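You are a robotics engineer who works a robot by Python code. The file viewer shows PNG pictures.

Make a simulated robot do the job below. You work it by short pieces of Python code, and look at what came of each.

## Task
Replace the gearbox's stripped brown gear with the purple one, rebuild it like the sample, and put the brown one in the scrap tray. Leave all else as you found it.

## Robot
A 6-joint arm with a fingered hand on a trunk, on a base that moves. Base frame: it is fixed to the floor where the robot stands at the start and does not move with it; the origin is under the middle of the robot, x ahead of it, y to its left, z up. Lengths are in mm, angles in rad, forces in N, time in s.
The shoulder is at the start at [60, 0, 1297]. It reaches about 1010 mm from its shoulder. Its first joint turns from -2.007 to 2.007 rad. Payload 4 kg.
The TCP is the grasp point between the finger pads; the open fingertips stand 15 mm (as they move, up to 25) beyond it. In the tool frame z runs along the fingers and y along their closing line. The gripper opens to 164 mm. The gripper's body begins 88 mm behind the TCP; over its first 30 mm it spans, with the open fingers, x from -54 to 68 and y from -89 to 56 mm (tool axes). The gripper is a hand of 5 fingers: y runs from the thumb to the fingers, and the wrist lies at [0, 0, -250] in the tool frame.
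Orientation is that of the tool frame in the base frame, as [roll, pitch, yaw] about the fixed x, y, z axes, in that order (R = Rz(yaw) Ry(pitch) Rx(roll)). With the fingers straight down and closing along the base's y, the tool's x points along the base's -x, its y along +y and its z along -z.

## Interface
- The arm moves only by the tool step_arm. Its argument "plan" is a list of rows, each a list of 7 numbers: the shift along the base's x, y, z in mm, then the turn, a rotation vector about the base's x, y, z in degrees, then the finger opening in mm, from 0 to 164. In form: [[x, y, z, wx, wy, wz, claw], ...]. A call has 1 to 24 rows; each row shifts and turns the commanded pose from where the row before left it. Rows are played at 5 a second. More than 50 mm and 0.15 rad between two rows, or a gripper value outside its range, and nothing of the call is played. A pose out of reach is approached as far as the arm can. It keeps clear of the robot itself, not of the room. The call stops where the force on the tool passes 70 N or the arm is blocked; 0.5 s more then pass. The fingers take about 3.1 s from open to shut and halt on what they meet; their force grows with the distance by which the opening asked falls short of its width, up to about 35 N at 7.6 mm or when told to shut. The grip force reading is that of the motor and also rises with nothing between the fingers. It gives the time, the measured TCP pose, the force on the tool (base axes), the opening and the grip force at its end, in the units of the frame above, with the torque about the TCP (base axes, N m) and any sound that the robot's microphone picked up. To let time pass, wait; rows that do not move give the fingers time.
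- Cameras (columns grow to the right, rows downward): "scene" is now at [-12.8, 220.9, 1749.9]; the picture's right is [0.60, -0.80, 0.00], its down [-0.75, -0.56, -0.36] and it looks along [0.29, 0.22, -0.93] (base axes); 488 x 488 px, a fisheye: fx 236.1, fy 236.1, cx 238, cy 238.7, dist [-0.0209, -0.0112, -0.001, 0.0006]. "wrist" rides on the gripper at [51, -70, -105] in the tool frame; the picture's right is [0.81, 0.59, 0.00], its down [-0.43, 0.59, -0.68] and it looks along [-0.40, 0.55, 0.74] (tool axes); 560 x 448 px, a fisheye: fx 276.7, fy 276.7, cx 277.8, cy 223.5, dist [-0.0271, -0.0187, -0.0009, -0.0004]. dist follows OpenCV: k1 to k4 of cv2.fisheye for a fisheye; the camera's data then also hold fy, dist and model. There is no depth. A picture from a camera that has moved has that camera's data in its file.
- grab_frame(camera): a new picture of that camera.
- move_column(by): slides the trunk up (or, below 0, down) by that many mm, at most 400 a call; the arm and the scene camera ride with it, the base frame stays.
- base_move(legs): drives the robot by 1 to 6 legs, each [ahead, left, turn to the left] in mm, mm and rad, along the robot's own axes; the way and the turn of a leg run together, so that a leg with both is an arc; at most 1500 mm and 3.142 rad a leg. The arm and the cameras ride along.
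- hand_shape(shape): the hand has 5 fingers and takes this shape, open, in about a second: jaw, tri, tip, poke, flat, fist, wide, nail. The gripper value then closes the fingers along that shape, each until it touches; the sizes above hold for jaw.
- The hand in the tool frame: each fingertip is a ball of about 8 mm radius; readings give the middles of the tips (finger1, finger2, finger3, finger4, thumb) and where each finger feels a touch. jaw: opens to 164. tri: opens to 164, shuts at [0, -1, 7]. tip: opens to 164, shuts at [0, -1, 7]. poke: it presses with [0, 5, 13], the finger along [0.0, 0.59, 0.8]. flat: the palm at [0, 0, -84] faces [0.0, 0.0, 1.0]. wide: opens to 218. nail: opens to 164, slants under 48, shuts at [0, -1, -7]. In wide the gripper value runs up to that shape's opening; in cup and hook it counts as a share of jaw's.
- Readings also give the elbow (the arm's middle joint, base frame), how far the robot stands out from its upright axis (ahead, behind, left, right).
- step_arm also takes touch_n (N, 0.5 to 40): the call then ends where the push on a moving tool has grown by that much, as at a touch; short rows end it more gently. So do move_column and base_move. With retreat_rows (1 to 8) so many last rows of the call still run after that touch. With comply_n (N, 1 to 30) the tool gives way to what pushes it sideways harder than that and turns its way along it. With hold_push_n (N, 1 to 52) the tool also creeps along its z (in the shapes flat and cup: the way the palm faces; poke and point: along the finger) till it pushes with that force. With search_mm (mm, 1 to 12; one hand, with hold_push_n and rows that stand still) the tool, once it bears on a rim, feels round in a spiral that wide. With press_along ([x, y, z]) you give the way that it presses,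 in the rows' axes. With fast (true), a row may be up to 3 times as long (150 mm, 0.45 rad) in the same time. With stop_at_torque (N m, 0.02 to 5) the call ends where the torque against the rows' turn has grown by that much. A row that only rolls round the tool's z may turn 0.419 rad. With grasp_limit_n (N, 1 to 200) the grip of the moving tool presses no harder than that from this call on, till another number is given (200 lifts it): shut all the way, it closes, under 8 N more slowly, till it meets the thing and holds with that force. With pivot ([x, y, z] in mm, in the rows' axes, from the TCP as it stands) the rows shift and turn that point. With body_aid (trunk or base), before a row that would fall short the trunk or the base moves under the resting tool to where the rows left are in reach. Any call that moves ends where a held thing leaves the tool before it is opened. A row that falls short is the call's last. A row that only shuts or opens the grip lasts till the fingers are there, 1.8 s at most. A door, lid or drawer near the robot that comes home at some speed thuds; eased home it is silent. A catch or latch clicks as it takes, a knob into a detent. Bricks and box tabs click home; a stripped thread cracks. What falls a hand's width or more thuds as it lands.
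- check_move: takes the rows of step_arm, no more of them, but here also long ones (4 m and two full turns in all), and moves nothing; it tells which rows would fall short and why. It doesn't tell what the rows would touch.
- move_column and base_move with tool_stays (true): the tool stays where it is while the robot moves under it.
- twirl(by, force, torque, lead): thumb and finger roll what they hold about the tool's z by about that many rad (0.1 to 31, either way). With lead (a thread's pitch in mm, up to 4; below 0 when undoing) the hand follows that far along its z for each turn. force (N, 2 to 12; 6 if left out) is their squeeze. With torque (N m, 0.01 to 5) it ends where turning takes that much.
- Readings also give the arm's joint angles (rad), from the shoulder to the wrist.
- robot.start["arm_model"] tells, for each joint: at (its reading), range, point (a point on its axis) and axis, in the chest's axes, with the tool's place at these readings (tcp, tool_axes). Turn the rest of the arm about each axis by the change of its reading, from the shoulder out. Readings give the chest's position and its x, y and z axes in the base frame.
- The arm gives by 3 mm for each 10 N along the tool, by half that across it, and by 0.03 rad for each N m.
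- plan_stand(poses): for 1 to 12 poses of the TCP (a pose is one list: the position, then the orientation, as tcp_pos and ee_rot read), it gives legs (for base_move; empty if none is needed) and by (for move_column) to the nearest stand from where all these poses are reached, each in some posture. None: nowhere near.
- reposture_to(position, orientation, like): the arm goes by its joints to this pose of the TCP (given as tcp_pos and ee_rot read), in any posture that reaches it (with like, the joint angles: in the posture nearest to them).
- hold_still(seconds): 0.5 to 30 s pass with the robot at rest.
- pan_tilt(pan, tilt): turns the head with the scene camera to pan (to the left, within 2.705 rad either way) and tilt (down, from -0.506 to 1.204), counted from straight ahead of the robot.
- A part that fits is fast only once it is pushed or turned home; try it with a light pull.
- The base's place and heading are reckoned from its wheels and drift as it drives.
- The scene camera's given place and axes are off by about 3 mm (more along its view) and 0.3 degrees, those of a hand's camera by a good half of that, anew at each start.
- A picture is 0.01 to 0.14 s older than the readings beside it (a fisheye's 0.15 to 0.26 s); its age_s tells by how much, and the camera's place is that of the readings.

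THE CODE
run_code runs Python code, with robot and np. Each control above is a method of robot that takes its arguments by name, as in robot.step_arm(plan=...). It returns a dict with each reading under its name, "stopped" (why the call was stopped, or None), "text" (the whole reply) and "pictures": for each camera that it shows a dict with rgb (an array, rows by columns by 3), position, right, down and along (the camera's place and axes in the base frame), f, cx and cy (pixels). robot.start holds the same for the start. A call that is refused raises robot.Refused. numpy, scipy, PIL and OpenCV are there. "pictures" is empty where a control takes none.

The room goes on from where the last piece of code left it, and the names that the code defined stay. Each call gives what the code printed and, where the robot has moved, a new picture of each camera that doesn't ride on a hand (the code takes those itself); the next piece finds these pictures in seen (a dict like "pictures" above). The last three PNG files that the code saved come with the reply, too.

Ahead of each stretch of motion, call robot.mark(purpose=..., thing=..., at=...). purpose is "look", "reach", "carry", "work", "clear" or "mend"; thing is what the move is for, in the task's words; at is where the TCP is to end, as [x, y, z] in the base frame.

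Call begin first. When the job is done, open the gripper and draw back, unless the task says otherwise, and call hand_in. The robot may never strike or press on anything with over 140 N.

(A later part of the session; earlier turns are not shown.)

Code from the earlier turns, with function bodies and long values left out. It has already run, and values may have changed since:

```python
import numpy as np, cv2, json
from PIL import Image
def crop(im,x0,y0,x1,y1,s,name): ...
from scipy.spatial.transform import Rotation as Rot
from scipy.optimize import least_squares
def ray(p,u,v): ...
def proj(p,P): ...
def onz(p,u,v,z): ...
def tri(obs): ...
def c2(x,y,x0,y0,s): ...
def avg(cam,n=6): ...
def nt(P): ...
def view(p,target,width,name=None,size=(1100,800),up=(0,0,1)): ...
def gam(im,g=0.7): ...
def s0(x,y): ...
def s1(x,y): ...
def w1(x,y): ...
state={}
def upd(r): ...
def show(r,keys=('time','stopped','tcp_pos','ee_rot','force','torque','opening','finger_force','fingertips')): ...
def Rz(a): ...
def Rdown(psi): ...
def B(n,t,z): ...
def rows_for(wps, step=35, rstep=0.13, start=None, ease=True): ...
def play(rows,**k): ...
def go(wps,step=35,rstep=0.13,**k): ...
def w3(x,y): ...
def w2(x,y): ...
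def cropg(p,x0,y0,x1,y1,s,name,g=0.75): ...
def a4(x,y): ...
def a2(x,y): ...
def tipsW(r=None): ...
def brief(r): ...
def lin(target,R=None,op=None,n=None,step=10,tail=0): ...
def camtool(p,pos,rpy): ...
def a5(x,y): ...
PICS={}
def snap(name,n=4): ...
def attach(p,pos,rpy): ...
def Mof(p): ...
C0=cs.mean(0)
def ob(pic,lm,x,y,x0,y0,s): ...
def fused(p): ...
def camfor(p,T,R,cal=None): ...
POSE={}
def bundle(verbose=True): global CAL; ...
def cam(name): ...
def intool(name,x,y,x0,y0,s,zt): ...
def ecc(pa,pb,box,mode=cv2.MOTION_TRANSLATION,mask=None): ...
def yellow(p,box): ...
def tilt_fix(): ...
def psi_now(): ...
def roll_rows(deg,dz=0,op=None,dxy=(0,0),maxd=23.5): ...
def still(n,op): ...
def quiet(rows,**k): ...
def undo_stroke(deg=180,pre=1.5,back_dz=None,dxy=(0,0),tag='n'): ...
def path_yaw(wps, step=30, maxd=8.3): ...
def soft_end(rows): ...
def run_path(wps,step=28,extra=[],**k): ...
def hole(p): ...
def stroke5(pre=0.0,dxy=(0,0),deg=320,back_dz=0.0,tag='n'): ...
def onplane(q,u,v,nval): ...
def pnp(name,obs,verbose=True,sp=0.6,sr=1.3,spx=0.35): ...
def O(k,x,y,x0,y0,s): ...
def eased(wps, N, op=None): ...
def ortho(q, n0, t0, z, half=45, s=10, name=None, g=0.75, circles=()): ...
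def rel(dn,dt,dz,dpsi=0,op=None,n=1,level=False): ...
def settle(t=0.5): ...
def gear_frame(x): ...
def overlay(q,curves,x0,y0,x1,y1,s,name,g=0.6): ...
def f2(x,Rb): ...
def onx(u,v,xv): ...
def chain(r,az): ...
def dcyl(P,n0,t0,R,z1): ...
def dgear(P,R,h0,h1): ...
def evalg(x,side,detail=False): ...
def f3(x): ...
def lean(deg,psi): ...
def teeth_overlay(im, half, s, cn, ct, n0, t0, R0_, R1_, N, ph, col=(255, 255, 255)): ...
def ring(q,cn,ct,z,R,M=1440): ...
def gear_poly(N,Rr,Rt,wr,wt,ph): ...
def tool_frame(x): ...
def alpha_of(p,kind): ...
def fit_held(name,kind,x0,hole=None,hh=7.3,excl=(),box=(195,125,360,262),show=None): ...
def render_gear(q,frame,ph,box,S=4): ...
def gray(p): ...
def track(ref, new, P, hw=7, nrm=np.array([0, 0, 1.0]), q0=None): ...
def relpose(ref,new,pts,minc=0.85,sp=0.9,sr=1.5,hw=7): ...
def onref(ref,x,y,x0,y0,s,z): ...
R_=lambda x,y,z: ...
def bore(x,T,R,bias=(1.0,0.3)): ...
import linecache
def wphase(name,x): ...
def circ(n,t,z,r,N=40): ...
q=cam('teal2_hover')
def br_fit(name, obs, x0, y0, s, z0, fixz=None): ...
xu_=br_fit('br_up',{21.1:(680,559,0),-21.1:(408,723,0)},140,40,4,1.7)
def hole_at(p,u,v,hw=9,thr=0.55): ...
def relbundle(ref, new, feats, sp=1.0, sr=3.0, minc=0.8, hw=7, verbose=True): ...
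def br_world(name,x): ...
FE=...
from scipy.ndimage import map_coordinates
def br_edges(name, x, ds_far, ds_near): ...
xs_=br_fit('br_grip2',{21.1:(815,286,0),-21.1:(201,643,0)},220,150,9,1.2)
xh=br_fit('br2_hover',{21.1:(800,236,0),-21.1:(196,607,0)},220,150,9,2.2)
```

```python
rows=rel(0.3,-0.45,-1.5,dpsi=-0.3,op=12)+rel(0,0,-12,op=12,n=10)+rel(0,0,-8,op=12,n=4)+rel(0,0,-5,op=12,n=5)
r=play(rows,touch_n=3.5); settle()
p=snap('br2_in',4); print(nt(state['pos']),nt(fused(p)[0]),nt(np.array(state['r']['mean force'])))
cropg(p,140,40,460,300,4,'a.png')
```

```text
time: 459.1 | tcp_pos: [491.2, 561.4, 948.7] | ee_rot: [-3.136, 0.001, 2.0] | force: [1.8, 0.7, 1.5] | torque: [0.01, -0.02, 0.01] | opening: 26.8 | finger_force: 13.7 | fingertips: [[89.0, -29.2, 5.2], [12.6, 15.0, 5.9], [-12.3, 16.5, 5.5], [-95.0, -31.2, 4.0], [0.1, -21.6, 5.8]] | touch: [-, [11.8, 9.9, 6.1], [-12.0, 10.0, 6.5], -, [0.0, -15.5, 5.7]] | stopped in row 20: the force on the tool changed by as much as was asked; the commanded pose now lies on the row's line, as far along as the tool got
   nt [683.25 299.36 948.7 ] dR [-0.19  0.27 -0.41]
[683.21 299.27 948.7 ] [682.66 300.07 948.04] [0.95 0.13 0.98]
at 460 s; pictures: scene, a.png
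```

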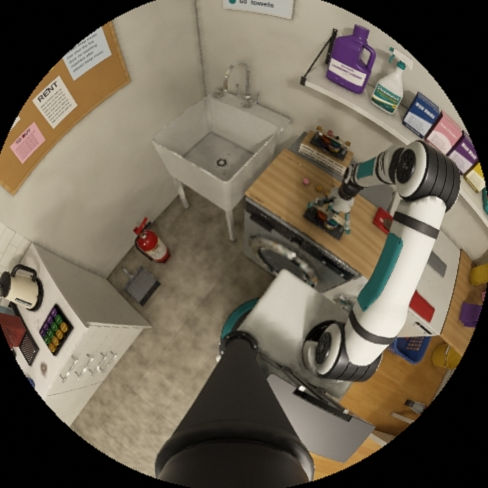

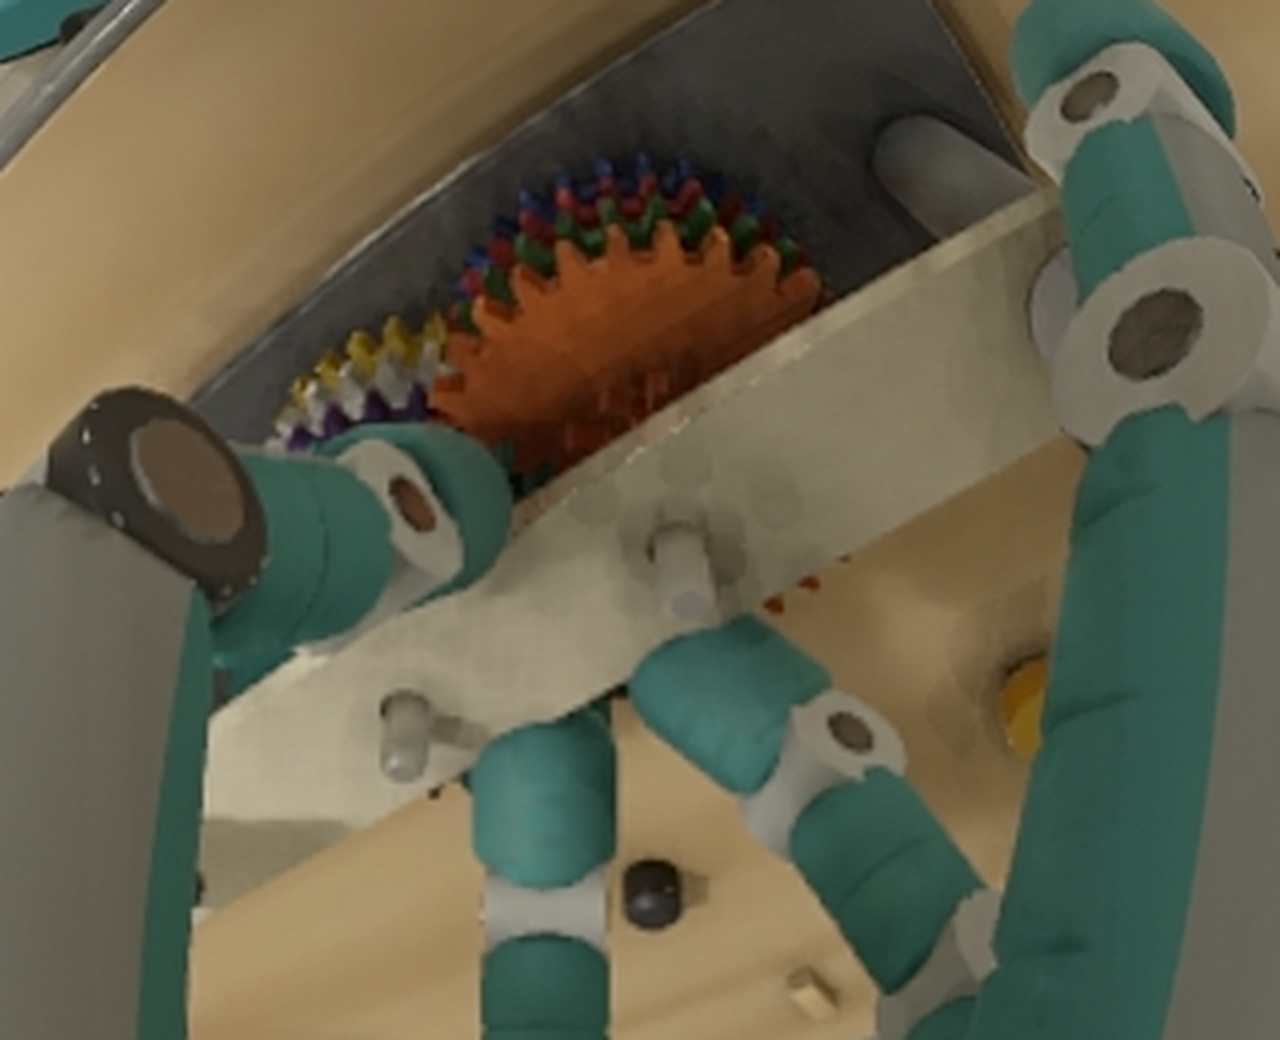

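```python
print(nt(state['pos']),psi_now(),state['open'],state['r']['time'])
p=snap('br2_in_b',4); print(np.abs(p['rgb'].astype(float)-PICS['br2_in']['rgb']).mean())
relbundle('br_grip2','br2_in_b',FE,verbose=False)
xi=br_fit('br2_in_b',{21.1:(677,548,0),-21.1:(405,710,0)},140,40,4,2.3); print('now',br_world('br2_in_b',xi),'seated before',br_world('br_grip2',xs_))
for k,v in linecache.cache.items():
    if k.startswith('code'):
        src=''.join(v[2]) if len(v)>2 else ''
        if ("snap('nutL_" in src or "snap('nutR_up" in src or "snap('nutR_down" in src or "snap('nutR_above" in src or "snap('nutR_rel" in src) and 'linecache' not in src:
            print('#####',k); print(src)
for nm in [k for k in PICS if k.startswith('nut')]:
    r=PICS[nm]['r']; y=PICS[nm]['R'][:,1]; print(nm,nt(fused(PICS[nm])[0]),'psi %.0f'%np.degrees(np.arctan2(-y[0],y[1])),r['opening'],r['fingertips'],r['joint angles'] if 'joint angles' in r else '')
```

```text
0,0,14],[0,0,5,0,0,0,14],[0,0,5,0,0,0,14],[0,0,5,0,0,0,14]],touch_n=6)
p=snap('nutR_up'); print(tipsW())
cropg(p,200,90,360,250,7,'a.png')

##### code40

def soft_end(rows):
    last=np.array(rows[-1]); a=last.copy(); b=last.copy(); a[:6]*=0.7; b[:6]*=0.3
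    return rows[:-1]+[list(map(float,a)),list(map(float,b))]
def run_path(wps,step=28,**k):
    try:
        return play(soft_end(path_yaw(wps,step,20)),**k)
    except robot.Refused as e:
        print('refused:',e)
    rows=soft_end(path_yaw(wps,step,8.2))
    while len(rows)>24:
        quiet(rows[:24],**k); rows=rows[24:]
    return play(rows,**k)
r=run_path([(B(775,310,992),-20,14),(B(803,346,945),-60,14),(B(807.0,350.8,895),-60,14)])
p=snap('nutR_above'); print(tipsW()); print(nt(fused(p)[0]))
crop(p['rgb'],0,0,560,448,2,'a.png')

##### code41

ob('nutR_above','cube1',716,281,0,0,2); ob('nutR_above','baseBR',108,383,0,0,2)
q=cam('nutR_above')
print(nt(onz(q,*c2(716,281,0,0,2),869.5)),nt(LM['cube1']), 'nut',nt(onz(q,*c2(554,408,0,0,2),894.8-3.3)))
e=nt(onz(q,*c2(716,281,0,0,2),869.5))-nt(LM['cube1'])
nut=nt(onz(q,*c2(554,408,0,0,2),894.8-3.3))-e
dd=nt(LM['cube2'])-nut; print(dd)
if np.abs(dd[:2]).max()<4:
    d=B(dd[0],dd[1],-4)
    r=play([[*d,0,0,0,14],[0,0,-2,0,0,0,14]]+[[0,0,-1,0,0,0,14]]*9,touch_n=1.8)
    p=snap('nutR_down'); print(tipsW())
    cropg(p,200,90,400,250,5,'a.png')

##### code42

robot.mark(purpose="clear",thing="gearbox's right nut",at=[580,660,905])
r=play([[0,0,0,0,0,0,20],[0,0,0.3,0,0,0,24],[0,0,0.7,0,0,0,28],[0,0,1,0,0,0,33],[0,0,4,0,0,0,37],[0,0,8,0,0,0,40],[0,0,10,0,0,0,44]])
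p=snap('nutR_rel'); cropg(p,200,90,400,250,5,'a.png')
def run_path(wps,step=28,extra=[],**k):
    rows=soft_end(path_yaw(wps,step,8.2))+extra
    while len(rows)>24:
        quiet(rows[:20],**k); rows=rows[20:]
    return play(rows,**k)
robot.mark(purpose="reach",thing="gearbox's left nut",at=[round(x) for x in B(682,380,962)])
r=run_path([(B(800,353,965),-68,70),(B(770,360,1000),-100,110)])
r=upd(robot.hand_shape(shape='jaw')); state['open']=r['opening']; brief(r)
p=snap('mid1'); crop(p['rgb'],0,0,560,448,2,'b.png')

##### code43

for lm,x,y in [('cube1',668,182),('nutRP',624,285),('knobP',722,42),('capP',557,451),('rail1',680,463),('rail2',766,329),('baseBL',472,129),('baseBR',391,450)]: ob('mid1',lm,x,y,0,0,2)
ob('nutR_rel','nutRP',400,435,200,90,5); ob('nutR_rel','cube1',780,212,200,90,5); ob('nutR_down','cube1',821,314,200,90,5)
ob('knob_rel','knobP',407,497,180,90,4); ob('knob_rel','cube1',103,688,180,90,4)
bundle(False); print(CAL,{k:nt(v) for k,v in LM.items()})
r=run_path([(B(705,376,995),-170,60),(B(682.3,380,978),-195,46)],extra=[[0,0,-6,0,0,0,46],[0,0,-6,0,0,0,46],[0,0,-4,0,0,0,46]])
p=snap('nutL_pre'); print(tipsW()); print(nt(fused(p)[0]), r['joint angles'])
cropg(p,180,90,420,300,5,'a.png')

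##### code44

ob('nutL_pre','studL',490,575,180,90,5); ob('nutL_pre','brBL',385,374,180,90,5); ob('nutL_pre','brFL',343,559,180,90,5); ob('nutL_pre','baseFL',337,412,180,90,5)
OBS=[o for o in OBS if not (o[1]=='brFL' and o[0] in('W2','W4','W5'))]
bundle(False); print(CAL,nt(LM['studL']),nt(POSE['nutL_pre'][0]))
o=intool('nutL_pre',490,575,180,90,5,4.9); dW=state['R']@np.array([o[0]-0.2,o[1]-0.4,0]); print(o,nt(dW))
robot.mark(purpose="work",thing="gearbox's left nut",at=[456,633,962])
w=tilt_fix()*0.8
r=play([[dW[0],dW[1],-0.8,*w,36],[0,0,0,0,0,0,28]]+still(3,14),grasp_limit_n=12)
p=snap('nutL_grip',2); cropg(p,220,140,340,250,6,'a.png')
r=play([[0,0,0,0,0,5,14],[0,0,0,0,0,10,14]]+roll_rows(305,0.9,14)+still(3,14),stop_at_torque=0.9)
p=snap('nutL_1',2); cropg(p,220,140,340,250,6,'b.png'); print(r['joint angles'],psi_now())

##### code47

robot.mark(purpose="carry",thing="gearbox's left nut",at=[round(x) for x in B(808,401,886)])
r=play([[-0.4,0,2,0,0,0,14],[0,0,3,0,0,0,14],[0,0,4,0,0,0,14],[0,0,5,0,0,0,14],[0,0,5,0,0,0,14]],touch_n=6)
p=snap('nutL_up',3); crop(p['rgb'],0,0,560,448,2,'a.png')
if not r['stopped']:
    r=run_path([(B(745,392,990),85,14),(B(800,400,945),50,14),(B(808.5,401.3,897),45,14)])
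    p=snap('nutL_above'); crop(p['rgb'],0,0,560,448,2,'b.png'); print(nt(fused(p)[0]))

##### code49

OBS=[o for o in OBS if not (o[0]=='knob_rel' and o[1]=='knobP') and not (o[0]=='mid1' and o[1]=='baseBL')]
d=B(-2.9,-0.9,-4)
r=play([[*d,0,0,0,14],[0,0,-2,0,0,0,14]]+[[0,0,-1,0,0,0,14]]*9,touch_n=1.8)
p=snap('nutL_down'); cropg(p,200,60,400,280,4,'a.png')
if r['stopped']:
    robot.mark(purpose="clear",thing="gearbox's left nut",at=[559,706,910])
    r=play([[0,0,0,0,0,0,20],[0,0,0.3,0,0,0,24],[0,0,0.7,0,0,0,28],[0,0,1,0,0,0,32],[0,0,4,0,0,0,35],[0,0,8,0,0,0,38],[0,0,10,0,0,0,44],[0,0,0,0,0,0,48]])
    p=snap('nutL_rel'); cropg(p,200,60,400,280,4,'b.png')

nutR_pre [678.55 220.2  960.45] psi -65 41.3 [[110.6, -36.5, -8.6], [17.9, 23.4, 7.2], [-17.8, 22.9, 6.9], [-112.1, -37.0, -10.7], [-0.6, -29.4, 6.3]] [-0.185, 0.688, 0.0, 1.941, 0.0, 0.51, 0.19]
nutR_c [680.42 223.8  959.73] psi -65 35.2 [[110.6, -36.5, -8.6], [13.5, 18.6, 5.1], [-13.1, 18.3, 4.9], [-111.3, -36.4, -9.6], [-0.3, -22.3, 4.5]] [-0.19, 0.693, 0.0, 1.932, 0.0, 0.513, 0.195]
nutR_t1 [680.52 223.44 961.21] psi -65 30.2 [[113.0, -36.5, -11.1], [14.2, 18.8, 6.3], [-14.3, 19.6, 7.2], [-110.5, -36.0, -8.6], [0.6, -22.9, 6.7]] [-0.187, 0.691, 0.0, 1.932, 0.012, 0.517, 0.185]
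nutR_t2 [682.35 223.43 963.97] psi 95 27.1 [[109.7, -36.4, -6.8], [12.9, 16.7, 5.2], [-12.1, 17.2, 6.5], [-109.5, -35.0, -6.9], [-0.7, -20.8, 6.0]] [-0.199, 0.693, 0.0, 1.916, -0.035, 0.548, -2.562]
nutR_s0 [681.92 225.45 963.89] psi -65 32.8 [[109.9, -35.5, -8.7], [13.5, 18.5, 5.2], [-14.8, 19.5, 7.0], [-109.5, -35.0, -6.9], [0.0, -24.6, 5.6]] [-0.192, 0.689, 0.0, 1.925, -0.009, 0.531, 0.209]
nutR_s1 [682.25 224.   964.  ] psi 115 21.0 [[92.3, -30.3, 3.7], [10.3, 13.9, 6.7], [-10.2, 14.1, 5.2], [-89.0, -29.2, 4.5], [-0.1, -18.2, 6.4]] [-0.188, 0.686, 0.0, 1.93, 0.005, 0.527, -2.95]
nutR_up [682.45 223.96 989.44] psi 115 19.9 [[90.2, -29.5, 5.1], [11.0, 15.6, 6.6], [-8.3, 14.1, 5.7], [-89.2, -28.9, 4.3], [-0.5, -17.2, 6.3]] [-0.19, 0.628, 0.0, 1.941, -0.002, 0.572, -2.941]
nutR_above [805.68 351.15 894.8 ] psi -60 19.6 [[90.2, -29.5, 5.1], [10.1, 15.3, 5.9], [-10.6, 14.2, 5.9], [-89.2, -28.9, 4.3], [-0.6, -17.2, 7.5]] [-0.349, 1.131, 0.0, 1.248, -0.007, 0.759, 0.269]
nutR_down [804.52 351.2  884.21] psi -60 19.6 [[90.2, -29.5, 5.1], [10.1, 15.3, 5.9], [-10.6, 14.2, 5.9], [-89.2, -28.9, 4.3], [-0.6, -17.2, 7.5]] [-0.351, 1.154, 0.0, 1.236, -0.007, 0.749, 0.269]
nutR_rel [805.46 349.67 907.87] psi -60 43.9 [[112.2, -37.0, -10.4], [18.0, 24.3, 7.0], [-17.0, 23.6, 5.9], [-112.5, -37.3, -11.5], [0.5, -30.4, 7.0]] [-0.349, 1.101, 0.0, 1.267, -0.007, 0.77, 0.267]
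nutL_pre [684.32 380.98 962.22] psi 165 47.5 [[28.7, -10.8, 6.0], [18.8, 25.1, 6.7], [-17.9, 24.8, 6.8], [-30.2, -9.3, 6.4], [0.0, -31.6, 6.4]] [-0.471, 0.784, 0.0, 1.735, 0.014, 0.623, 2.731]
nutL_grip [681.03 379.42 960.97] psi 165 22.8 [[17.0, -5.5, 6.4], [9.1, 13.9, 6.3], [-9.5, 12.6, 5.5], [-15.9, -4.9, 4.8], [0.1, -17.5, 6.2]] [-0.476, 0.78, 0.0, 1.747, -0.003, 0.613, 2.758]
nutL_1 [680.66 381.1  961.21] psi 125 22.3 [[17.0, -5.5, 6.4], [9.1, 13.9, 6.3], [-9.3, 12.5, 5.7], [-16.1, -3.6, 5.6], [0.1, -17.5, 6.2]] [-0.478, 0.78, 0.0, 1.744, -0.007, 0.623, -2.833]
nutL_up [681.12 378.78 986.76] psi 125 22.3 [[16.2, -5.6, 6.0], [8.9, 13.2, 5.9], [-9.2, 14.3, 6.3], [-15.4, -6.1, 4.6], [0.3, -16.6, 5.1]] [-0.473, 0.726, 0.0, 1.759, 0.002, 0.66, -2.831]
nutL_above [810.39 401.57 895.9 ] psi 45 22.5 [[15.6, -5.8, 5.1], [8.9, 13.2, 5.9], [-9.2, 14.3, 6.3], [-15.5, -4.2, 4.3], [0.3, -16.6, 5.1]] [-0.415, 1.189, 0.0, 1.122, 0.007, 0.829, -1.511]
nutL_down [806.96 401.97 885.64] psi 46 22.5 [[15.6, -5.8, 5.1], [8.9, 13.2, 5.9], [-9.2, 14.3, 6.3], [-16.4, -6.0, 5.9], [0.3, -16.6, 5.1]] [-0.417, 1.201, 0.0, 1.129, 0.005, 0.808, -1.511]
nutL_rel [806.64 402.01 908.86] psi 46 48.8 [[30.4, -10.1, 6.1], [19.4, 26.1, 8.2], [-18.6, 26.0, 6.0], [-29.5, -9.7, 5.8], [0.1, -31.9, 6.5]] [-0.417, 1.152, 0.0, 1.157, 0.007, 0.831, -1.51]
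at 460 s; pictures: none, as the robot has not moved
```

```python
print(nt(state['pos']),psi_now(),state['open'],state['r']['time'])
print('now',br_world('br2_in_b',xi),'seated before',br_world('br_grip2',xs_))
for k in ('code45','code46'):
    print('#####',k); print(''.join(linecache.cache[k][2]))
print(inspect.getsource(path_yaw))
cropg(PICS['nutL_rel'],200,60,400,280,4,'a.png'); cropg(PICS['nutL_up'],200,90,400,280,5,'b.png'); cropg(PICS['nutL_grip'],200,90,400,280,5,'c.png')
```

```text
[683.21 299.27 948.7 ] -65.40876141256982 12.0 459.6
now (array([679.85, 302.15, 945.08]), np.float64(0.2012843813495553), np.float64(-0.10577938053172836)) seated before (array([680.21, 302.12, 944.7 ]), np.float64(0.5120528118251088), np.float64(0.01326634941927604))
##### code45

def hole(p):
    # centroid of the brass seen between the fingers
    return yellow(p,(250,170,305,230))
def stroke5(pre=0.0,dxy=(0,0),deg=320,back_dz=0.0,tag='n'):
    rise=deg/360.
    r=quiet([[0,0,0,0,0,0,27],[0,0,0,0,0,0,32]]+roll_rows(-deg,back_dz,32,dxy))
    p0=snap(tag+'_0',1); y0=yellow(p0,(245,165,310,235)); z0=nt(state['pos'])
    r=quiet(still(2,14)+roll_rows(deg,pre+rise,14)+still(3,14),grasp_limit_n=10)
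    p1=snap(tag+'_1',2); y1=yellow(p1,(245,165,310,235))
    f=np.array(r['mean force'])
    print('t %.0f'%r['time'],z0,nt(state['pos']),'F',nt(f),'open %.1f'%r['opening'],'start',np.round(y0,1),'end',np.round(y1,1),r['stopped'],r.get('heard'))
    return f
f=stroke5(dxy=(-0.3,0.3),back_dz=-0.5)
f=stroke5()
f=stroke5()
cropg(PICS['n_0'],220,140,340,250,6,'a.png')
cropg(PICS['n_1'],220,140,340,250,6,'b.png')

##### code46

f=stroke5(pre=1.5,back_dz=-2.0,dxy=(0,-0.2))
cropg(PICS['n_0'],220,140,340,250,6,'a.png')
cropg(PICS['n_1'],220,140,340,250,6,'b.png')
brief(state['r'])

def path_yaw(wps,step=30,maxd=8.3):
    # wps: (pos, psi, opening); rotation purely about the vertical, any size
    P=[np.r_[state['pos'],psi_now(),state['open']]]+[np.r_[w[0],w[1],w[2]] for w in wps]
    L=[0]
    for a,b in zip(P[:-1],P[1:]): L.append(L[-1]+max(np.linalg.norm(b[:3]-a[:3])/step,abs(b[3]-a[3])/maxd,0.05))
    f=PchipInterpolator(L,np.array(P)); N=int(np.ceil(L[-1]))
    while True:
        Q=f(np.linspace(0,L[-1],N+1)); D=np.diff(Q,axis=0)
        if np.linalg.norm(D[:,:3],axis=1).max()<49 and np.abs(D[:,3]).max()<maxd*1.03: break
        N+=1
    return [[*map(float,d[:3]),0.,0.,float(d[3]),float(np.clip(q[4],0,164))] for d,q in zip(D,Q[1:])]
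at 460 s; pictures: a.png, b.png, c.png
```

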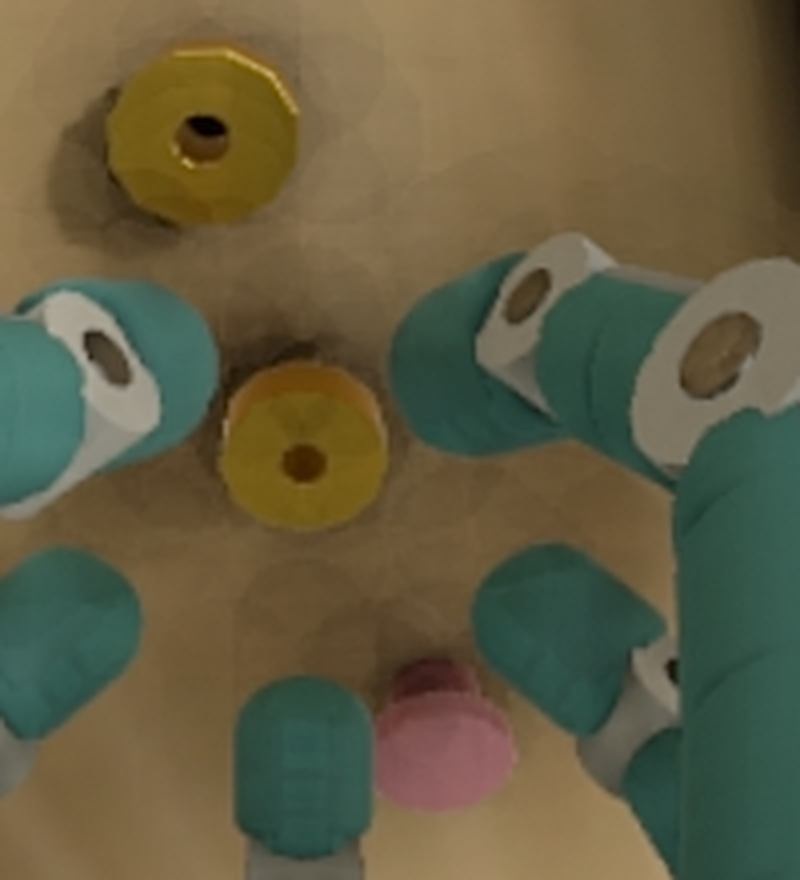

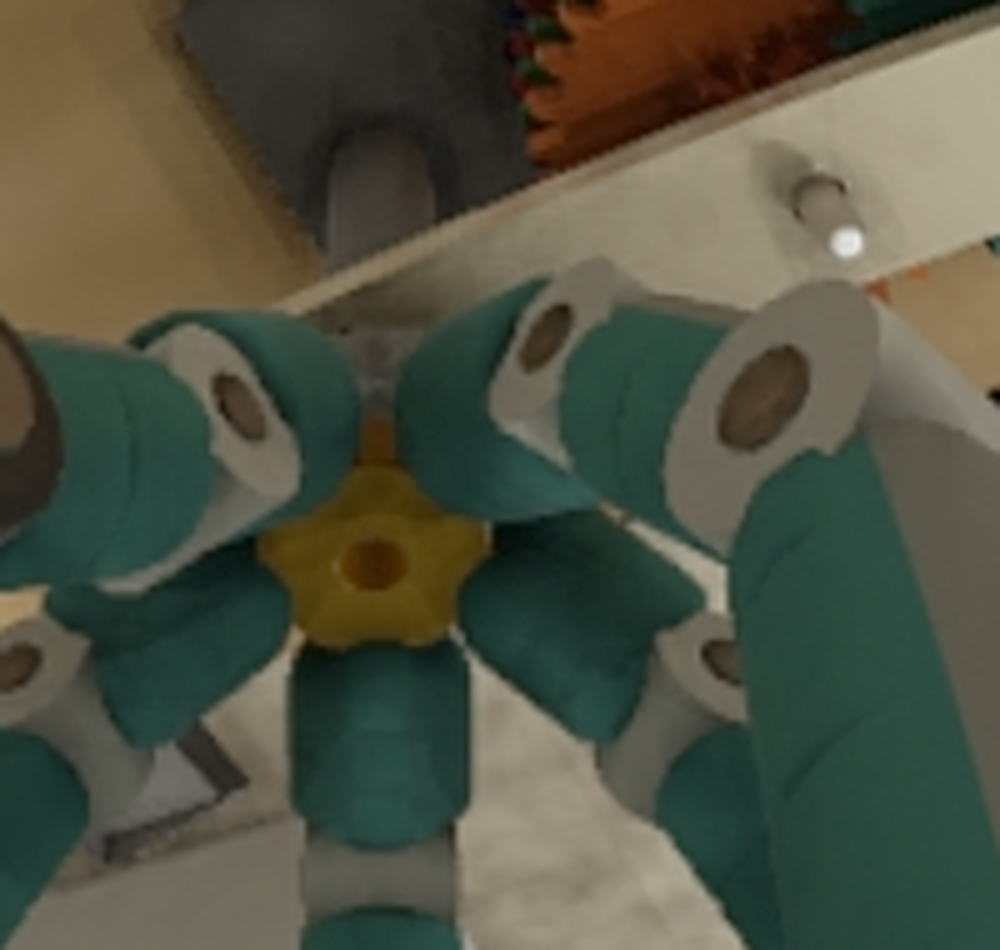

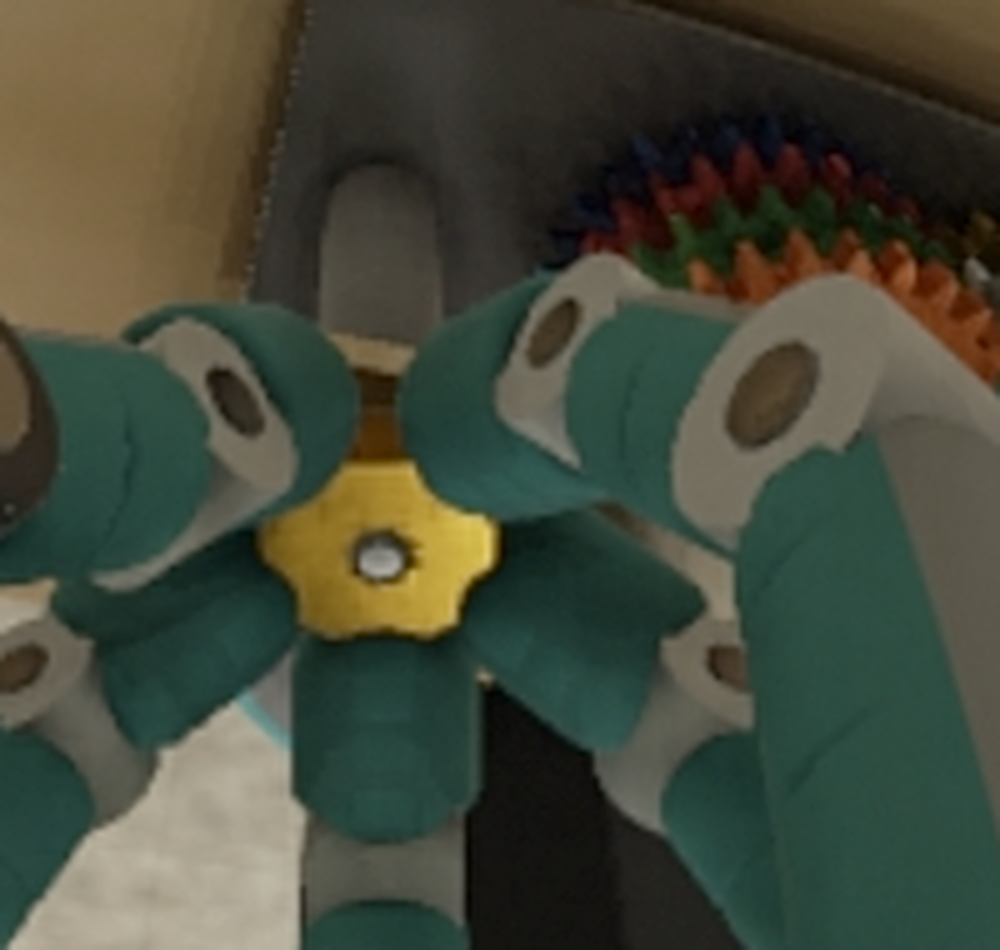

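```python
robot.mark(purpose="clear",thing="gearbox's bridge and washers",at=[round(float(x)) for x in B(692,305,990)])
r=quiet([[0,0,0,0,0,0,28],[0,0,0,0,0,0,33],[0,0,0.5,0,0,0,39],[0,0,3,0,0,0,45],[0,0,9,0,0,0,52],[0,0,16,0,0,0,60]]+rel(8,4,14,3,70))
settle()
p=snap('br2_done',4); print(nt(fused(p)[0]),psi_now(),state['r']['opening'])
cropg(p,140,40,460,300,4,'a.png')
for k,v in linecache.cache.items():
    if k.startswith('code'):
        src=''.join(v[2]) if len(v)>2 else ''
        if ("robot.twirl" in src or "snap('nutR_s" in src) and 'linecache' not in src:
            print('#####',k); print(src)
```

```text
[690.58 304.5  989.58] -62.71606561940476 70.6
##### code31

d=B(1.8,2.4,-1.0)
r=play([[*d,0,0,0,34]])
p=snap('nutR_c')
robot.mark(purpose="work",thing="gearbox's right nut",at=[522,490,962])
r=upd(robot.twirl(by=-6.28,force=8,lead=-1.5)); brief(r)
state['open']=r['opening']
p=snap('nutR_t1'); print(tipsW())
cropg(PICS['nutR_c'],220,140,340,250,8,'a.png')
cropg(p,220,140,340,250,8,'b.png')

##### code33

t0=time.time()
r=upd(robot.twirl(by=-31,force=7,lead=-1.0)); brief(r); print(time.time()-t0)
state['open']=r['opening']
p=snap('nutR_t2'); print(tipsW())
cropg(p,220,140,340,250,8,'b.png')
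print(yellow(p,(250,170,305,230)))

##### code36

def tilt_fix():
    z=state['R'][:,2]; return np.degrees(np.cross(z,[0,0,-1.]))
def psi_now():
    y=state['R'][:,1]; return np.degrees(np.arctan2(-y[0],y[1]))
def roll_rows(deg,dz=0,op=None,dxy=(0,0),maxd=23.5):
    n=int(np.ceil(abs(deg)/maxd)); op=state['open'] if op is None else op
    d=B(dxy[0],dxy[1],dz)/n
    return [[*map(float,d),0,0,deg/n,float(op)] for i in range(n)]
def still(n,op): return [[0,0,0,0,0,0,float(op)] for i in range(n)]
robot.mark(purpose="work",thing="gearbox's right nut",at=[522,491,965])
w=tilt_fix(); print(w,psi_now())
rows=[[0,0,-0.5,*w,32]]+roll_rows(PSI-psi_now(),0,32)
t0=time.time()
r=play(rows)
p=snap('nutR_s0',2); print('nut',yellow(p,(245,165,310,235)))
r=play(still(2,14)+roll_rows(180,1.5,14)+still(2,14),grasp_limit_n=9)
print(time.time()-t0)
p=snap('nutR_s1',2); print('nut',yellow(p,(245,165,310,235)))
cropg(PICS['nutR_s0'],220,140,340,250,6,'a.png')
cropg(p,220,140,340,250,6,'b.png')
at 463 s; pictures: scene, a.png
```

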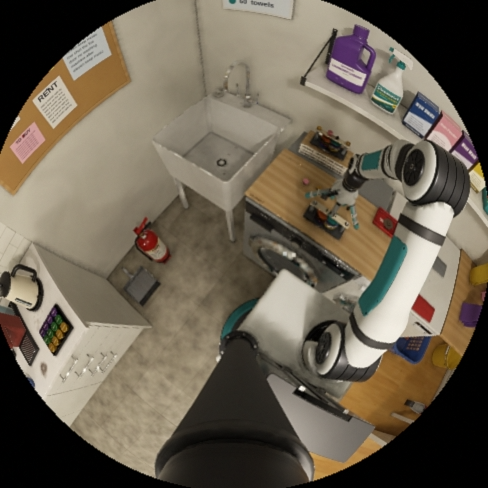

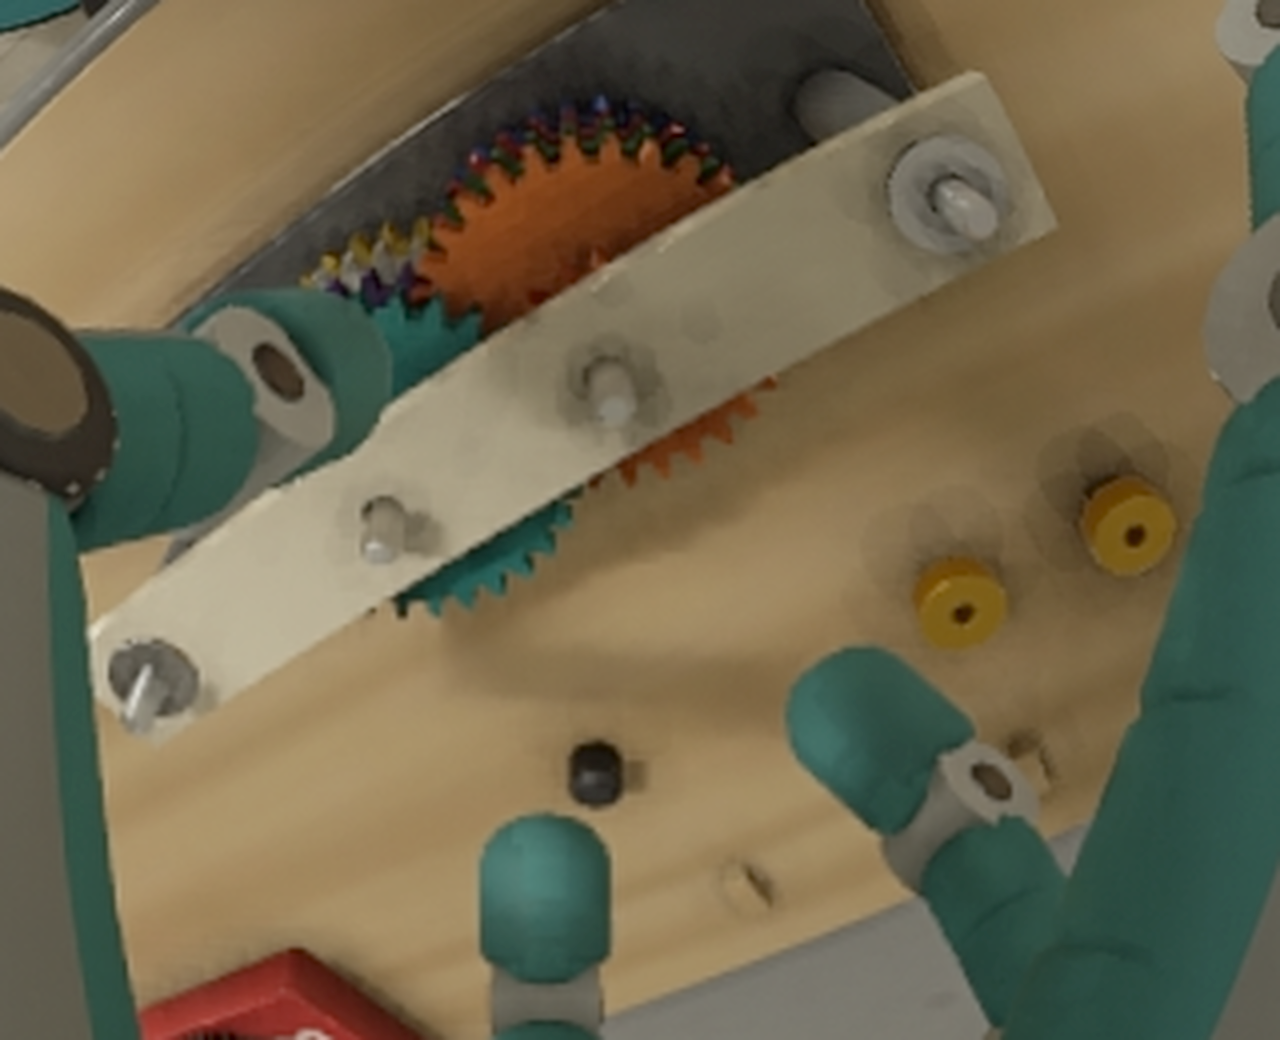

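```python
robot.mark(purpose="reach",thing="gearbox's right nut",at=[round(float(x)) for x in B(805.9,351.8,886)])
r=upd(robot.hand_shape(shape='jaw')); state['open']=min(164,r['opening'])
r=run_path([(B(755,330,982),-25,100),(B(800,350,945),12,52),(B(806,351.8,905),25,38)],step=22,extra=still(1,38)); settle()
p=snap('nR2_pre',4); print(nt(p['position']-p['R']@C0), nt(p['tcp']), psi_now(), state['r']['opening'])
cropg(p,200,90,400,280,5,'a.png')
```

```text
time: 466.6 | tcp_pos: [579.9, 660.6, 904.4] | ee_rot: [-3.14, -0.001, -2.699] | force: [0.7, 0.7, 0.2] | torque: [-0.03, -0.01, -0.02] | opening: 36.7 | finger_force: 0.2 | fingertips: [[16.1, -5.0, 2.6], [9.7, 13.1, 1.2], [-10.2, 13.2, 2.4], [-16.6, -5.4, 1.4], [0.1, -21.7, 4.1]]
   nt [805.71 351.45 904.4 ] dR [-0.07  0.09 90.36]
[806.58 352.77 905.57] [805.66 351.36 904.4 ] 25.358782346581695 38.6
at 467 s; pictures: scene, a.png
```

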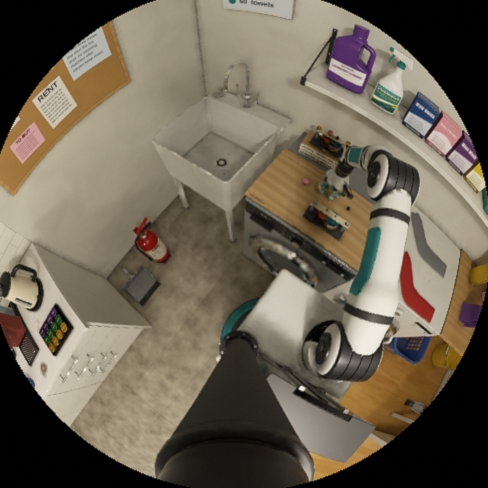

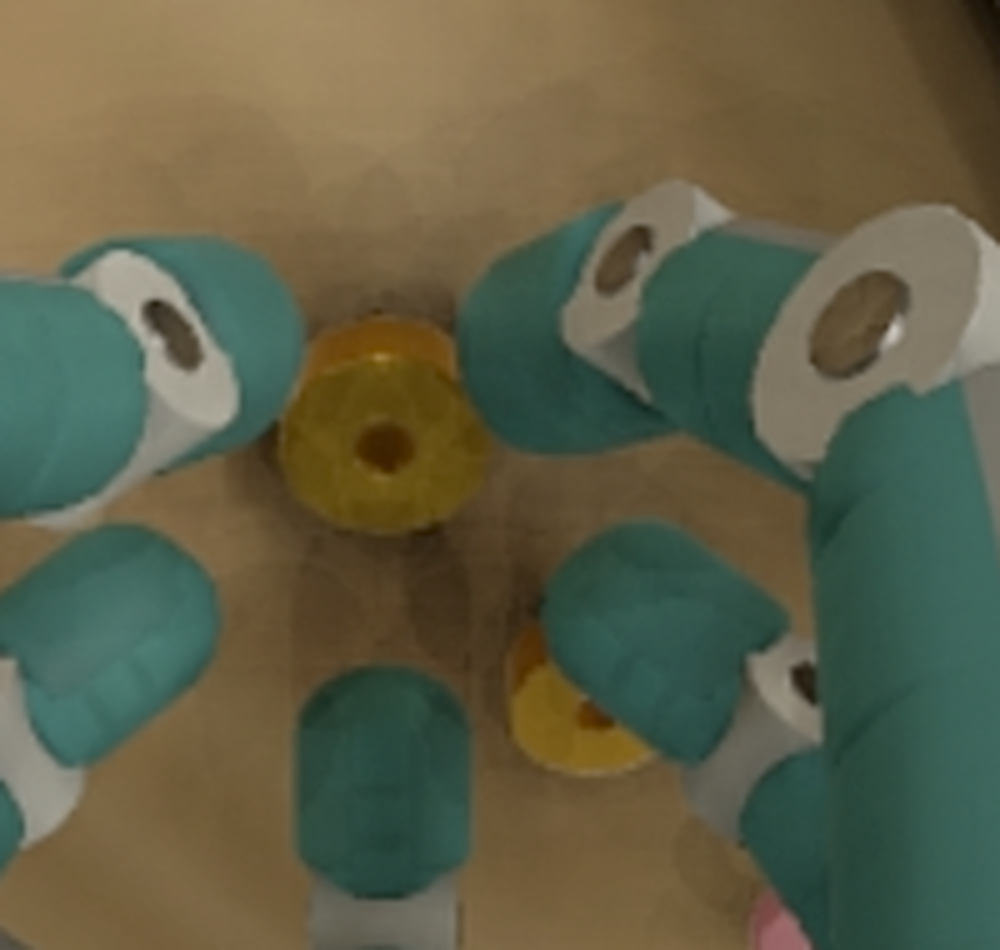

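```python
zt=nt(fused(p)[0])[2]-883.1
h=intool('nR2_pre',385,447,200,90,5,zt); hh_=intool('nutL_up',376,563,200,90,5,3.0); print(h,hh_)
dW=nt(state['R']@np.array([h[0]-0.0,h[1]-0.3,0])); print(dW)
dz=-(zt-2.6)
r=quiet(rel(dW[0]*0.8,dW[1]*0.8,dz*0.6,0,37)+rel(0,0,dz*0.28,0,36)+rel(0,0,dz*0.12,0,34),touch_n=3); print(r['stopped'],nt(state['pos']))
if not r['stopped']:
    r=play([[0,0,0,0,0,0,29]]+still(4,14),grasp_limit_n=10); settle()
p=snap('nR2_grip',4); print(nt(fused(p)[0]))
cropg(p,200,90,400,280,5,'a.png')
```

```text
[ 0.93 -0.61 21.9 ] [-0.66  0.05  3.  ]
[-0.92 -0.91  0.  ]
None [805.47 351.89 884.6 ]
time: 470.6 | tcp_pos: [579.4, 660.9, 884.6] | ee_rot: [-3.139, 0.0, -2.702] | force: [0.0, -0.2, 0.2] | mean force: [-0.1, 0.02, 0.03] | torque: [0.04, 0.01, 0.01] | opening: 22.4 | finger_force: 7.0 | fingertips: [[15.9, -5.3, 6.0], [9.8, 14.4, 5.8], [-10.3, 14.2, 5.7], [-15.5, -6.0, 5.2], [-0.3, -18.3, 6.1]] | touch: [[10.5, -3.5, 6.0], [8.1, 8.9, 5.5], [-7.6, 9.6, 5.5], [-11.3, -2.7, 4.4], [0.5, -11.7, 6.2]]
   nt [805.38 351.93 884.6 ] dR [-0.16  0.06 90.19]
[805.71 352.   885.37]
at 471 s; pictures: scene, a.png
```

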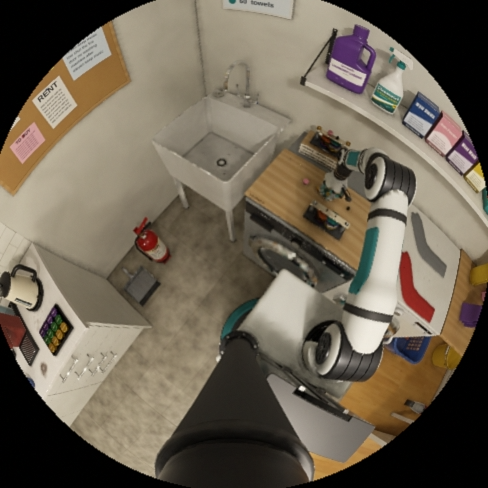

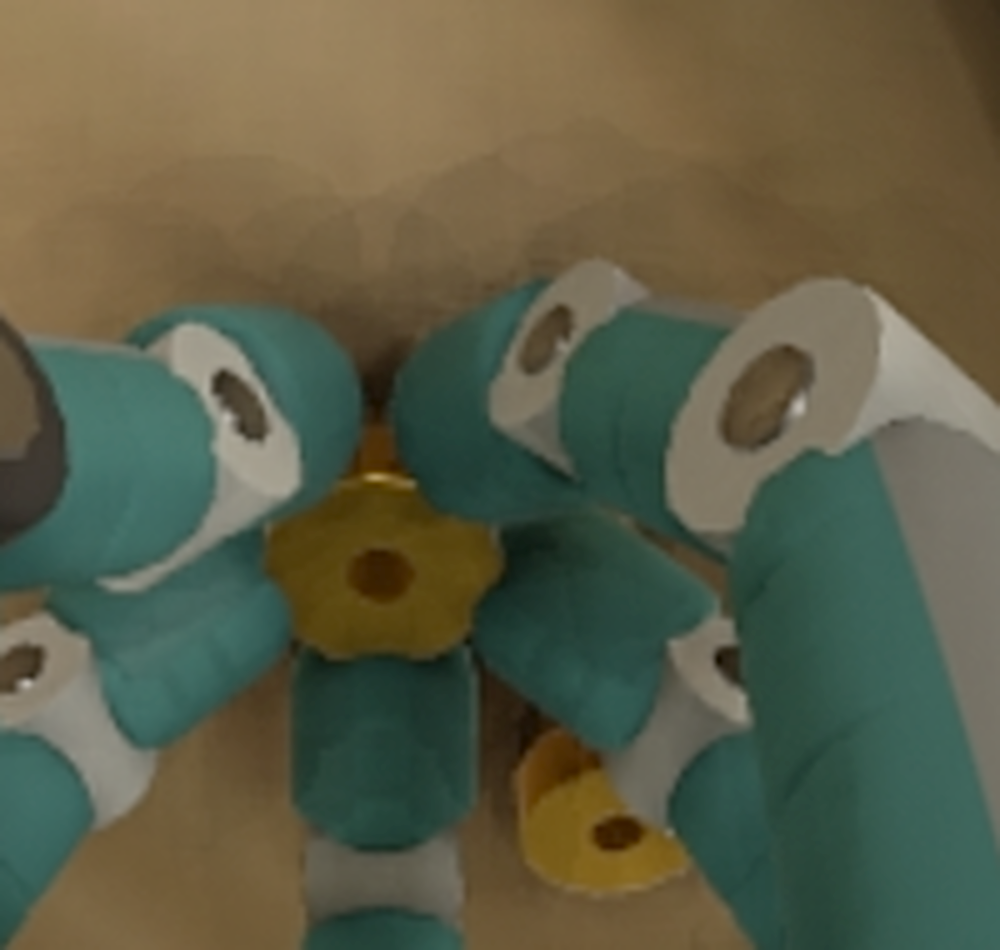

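```python
robot.mark(purpose="carry",thing="gearbox's right nut",at=[round(float(x)) for x in B(681.9,222.5,964)])
c=nt(state['pos']); ps=psi_now()
rows=eased([(B(c[0],c[1],c[2]+14),ps,14),(B(795,342,945),ps+14,14),(B(740,285,990),70,14),(B(688,229,991),108,14),(B(682.0,222.7,977),112,14)],17)
print(len(rows))
r=play(rows); settle()
p=snap('nR2_hover',6); print(nt(p['position']-p['R']@C0), nt(p['tcp']), psi_now(), state['r']['joint angles'])
Image.fromarray(cv2.resize(gam(p['rgb'],0.75),None,fx=2,fy=2,interpolation=cv2.INTER_LANCZOS4)).save('b.png')
q=cam('nR2_hover')
overlay(q,[circ(681.9,222.5,958.3,2.2),circ(681.9,222.5,945.8,9),circ(681.9,222.5,872,8),circ(681.9,279.8,955.8,2.2),circ(681.4,322.05,956,2.2),circ(681.9,279.8,930,32,90)],150,60,400,280,5,'a.png')
```

```text
26
Traceback (most recent call last):
  File "code147", line 5, in <module>
    r=play(rows); settle()
  File "code9", line 34, in play
    r=upd(robot.step_arm(plan=rows,**k)); state['open']=rows[-1][6]; brief(r); return r
          ~~~~~~~~~~~~~~^^^^^^^^^^^^^^^
Refused: the rows must be a list of 1 to 24 entries
at 471 s; pictures: none, as the robot has not moved
```

```python
rows=eased([(B(c[0],c[1],c[2]+14),ps+3,14),(B(795,342,945),ps+22,14),(B(740,285,990),79,14),(B(688,229,991),107,14),(B(682.0,222.7,977),112,14)],17)
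print(len(rows))
r=play(rows); settle()
p=snap('nR2_hover',6); print(nt(p['position']-p['R']@C0), nt(p['tcp']), psi_now(), state['r']['joint angles'])
Image.fromarray(cv2.resize(gam(p['rgb'],0.75),None,fx=2,fy=2,interpolation=cv2.INTER_LANCZOS4)).save('b.png')
q=cam('nR2_hover')
overlay(q,[circ(681.9,222.5,958.3,2.2),circ(681.9,222.5,945.8,9),circ(681.9,222.5,872,8),circ(681.9,279.8,955.8,2.2),circ(681.4,322.05,956,2.2),circ(681.9,279.8,930,32,90)],150,60,400,280,5,'a.png')
```

```text
19
time: 475.3 | tcp_pos: [521.7, 491.2, 978.2] | ee_rot: [3.139, 0.001, -1.188] | force: [-0.6, -0.9, 0.4] | torque: [0.01, 0.02, 0.01] | opening: 21.6 | finger_force: 7.0 | fingertips: [[15.9, -5.3, 6.0], [9.8, 14.4, 5.8], [-10.3, 14.2, 5.7], [-16.8, -5.1, 7.0], [-0.3, -18.3, 6.1]] | touch: [[11.0, -3.4, 5.7], [8.0, 7.5, 6.5], [-7.3, 8.6, 6.0], [-11.2, -2.9, 6.6], [-0.4, -11.8, 5.8]]
   nt [681.02 222.85 978.2 ] dR [  0.25   0.01 176.93]
[683.02 224.57 978.12] [681.11 222.81 978.4 ] 111.93264789500594 [-0.188, 0.653, 0.0, 1.937, 0.005, 0.55, -2.902]
at 476 s; pictures: scene, b.png, a.png
```

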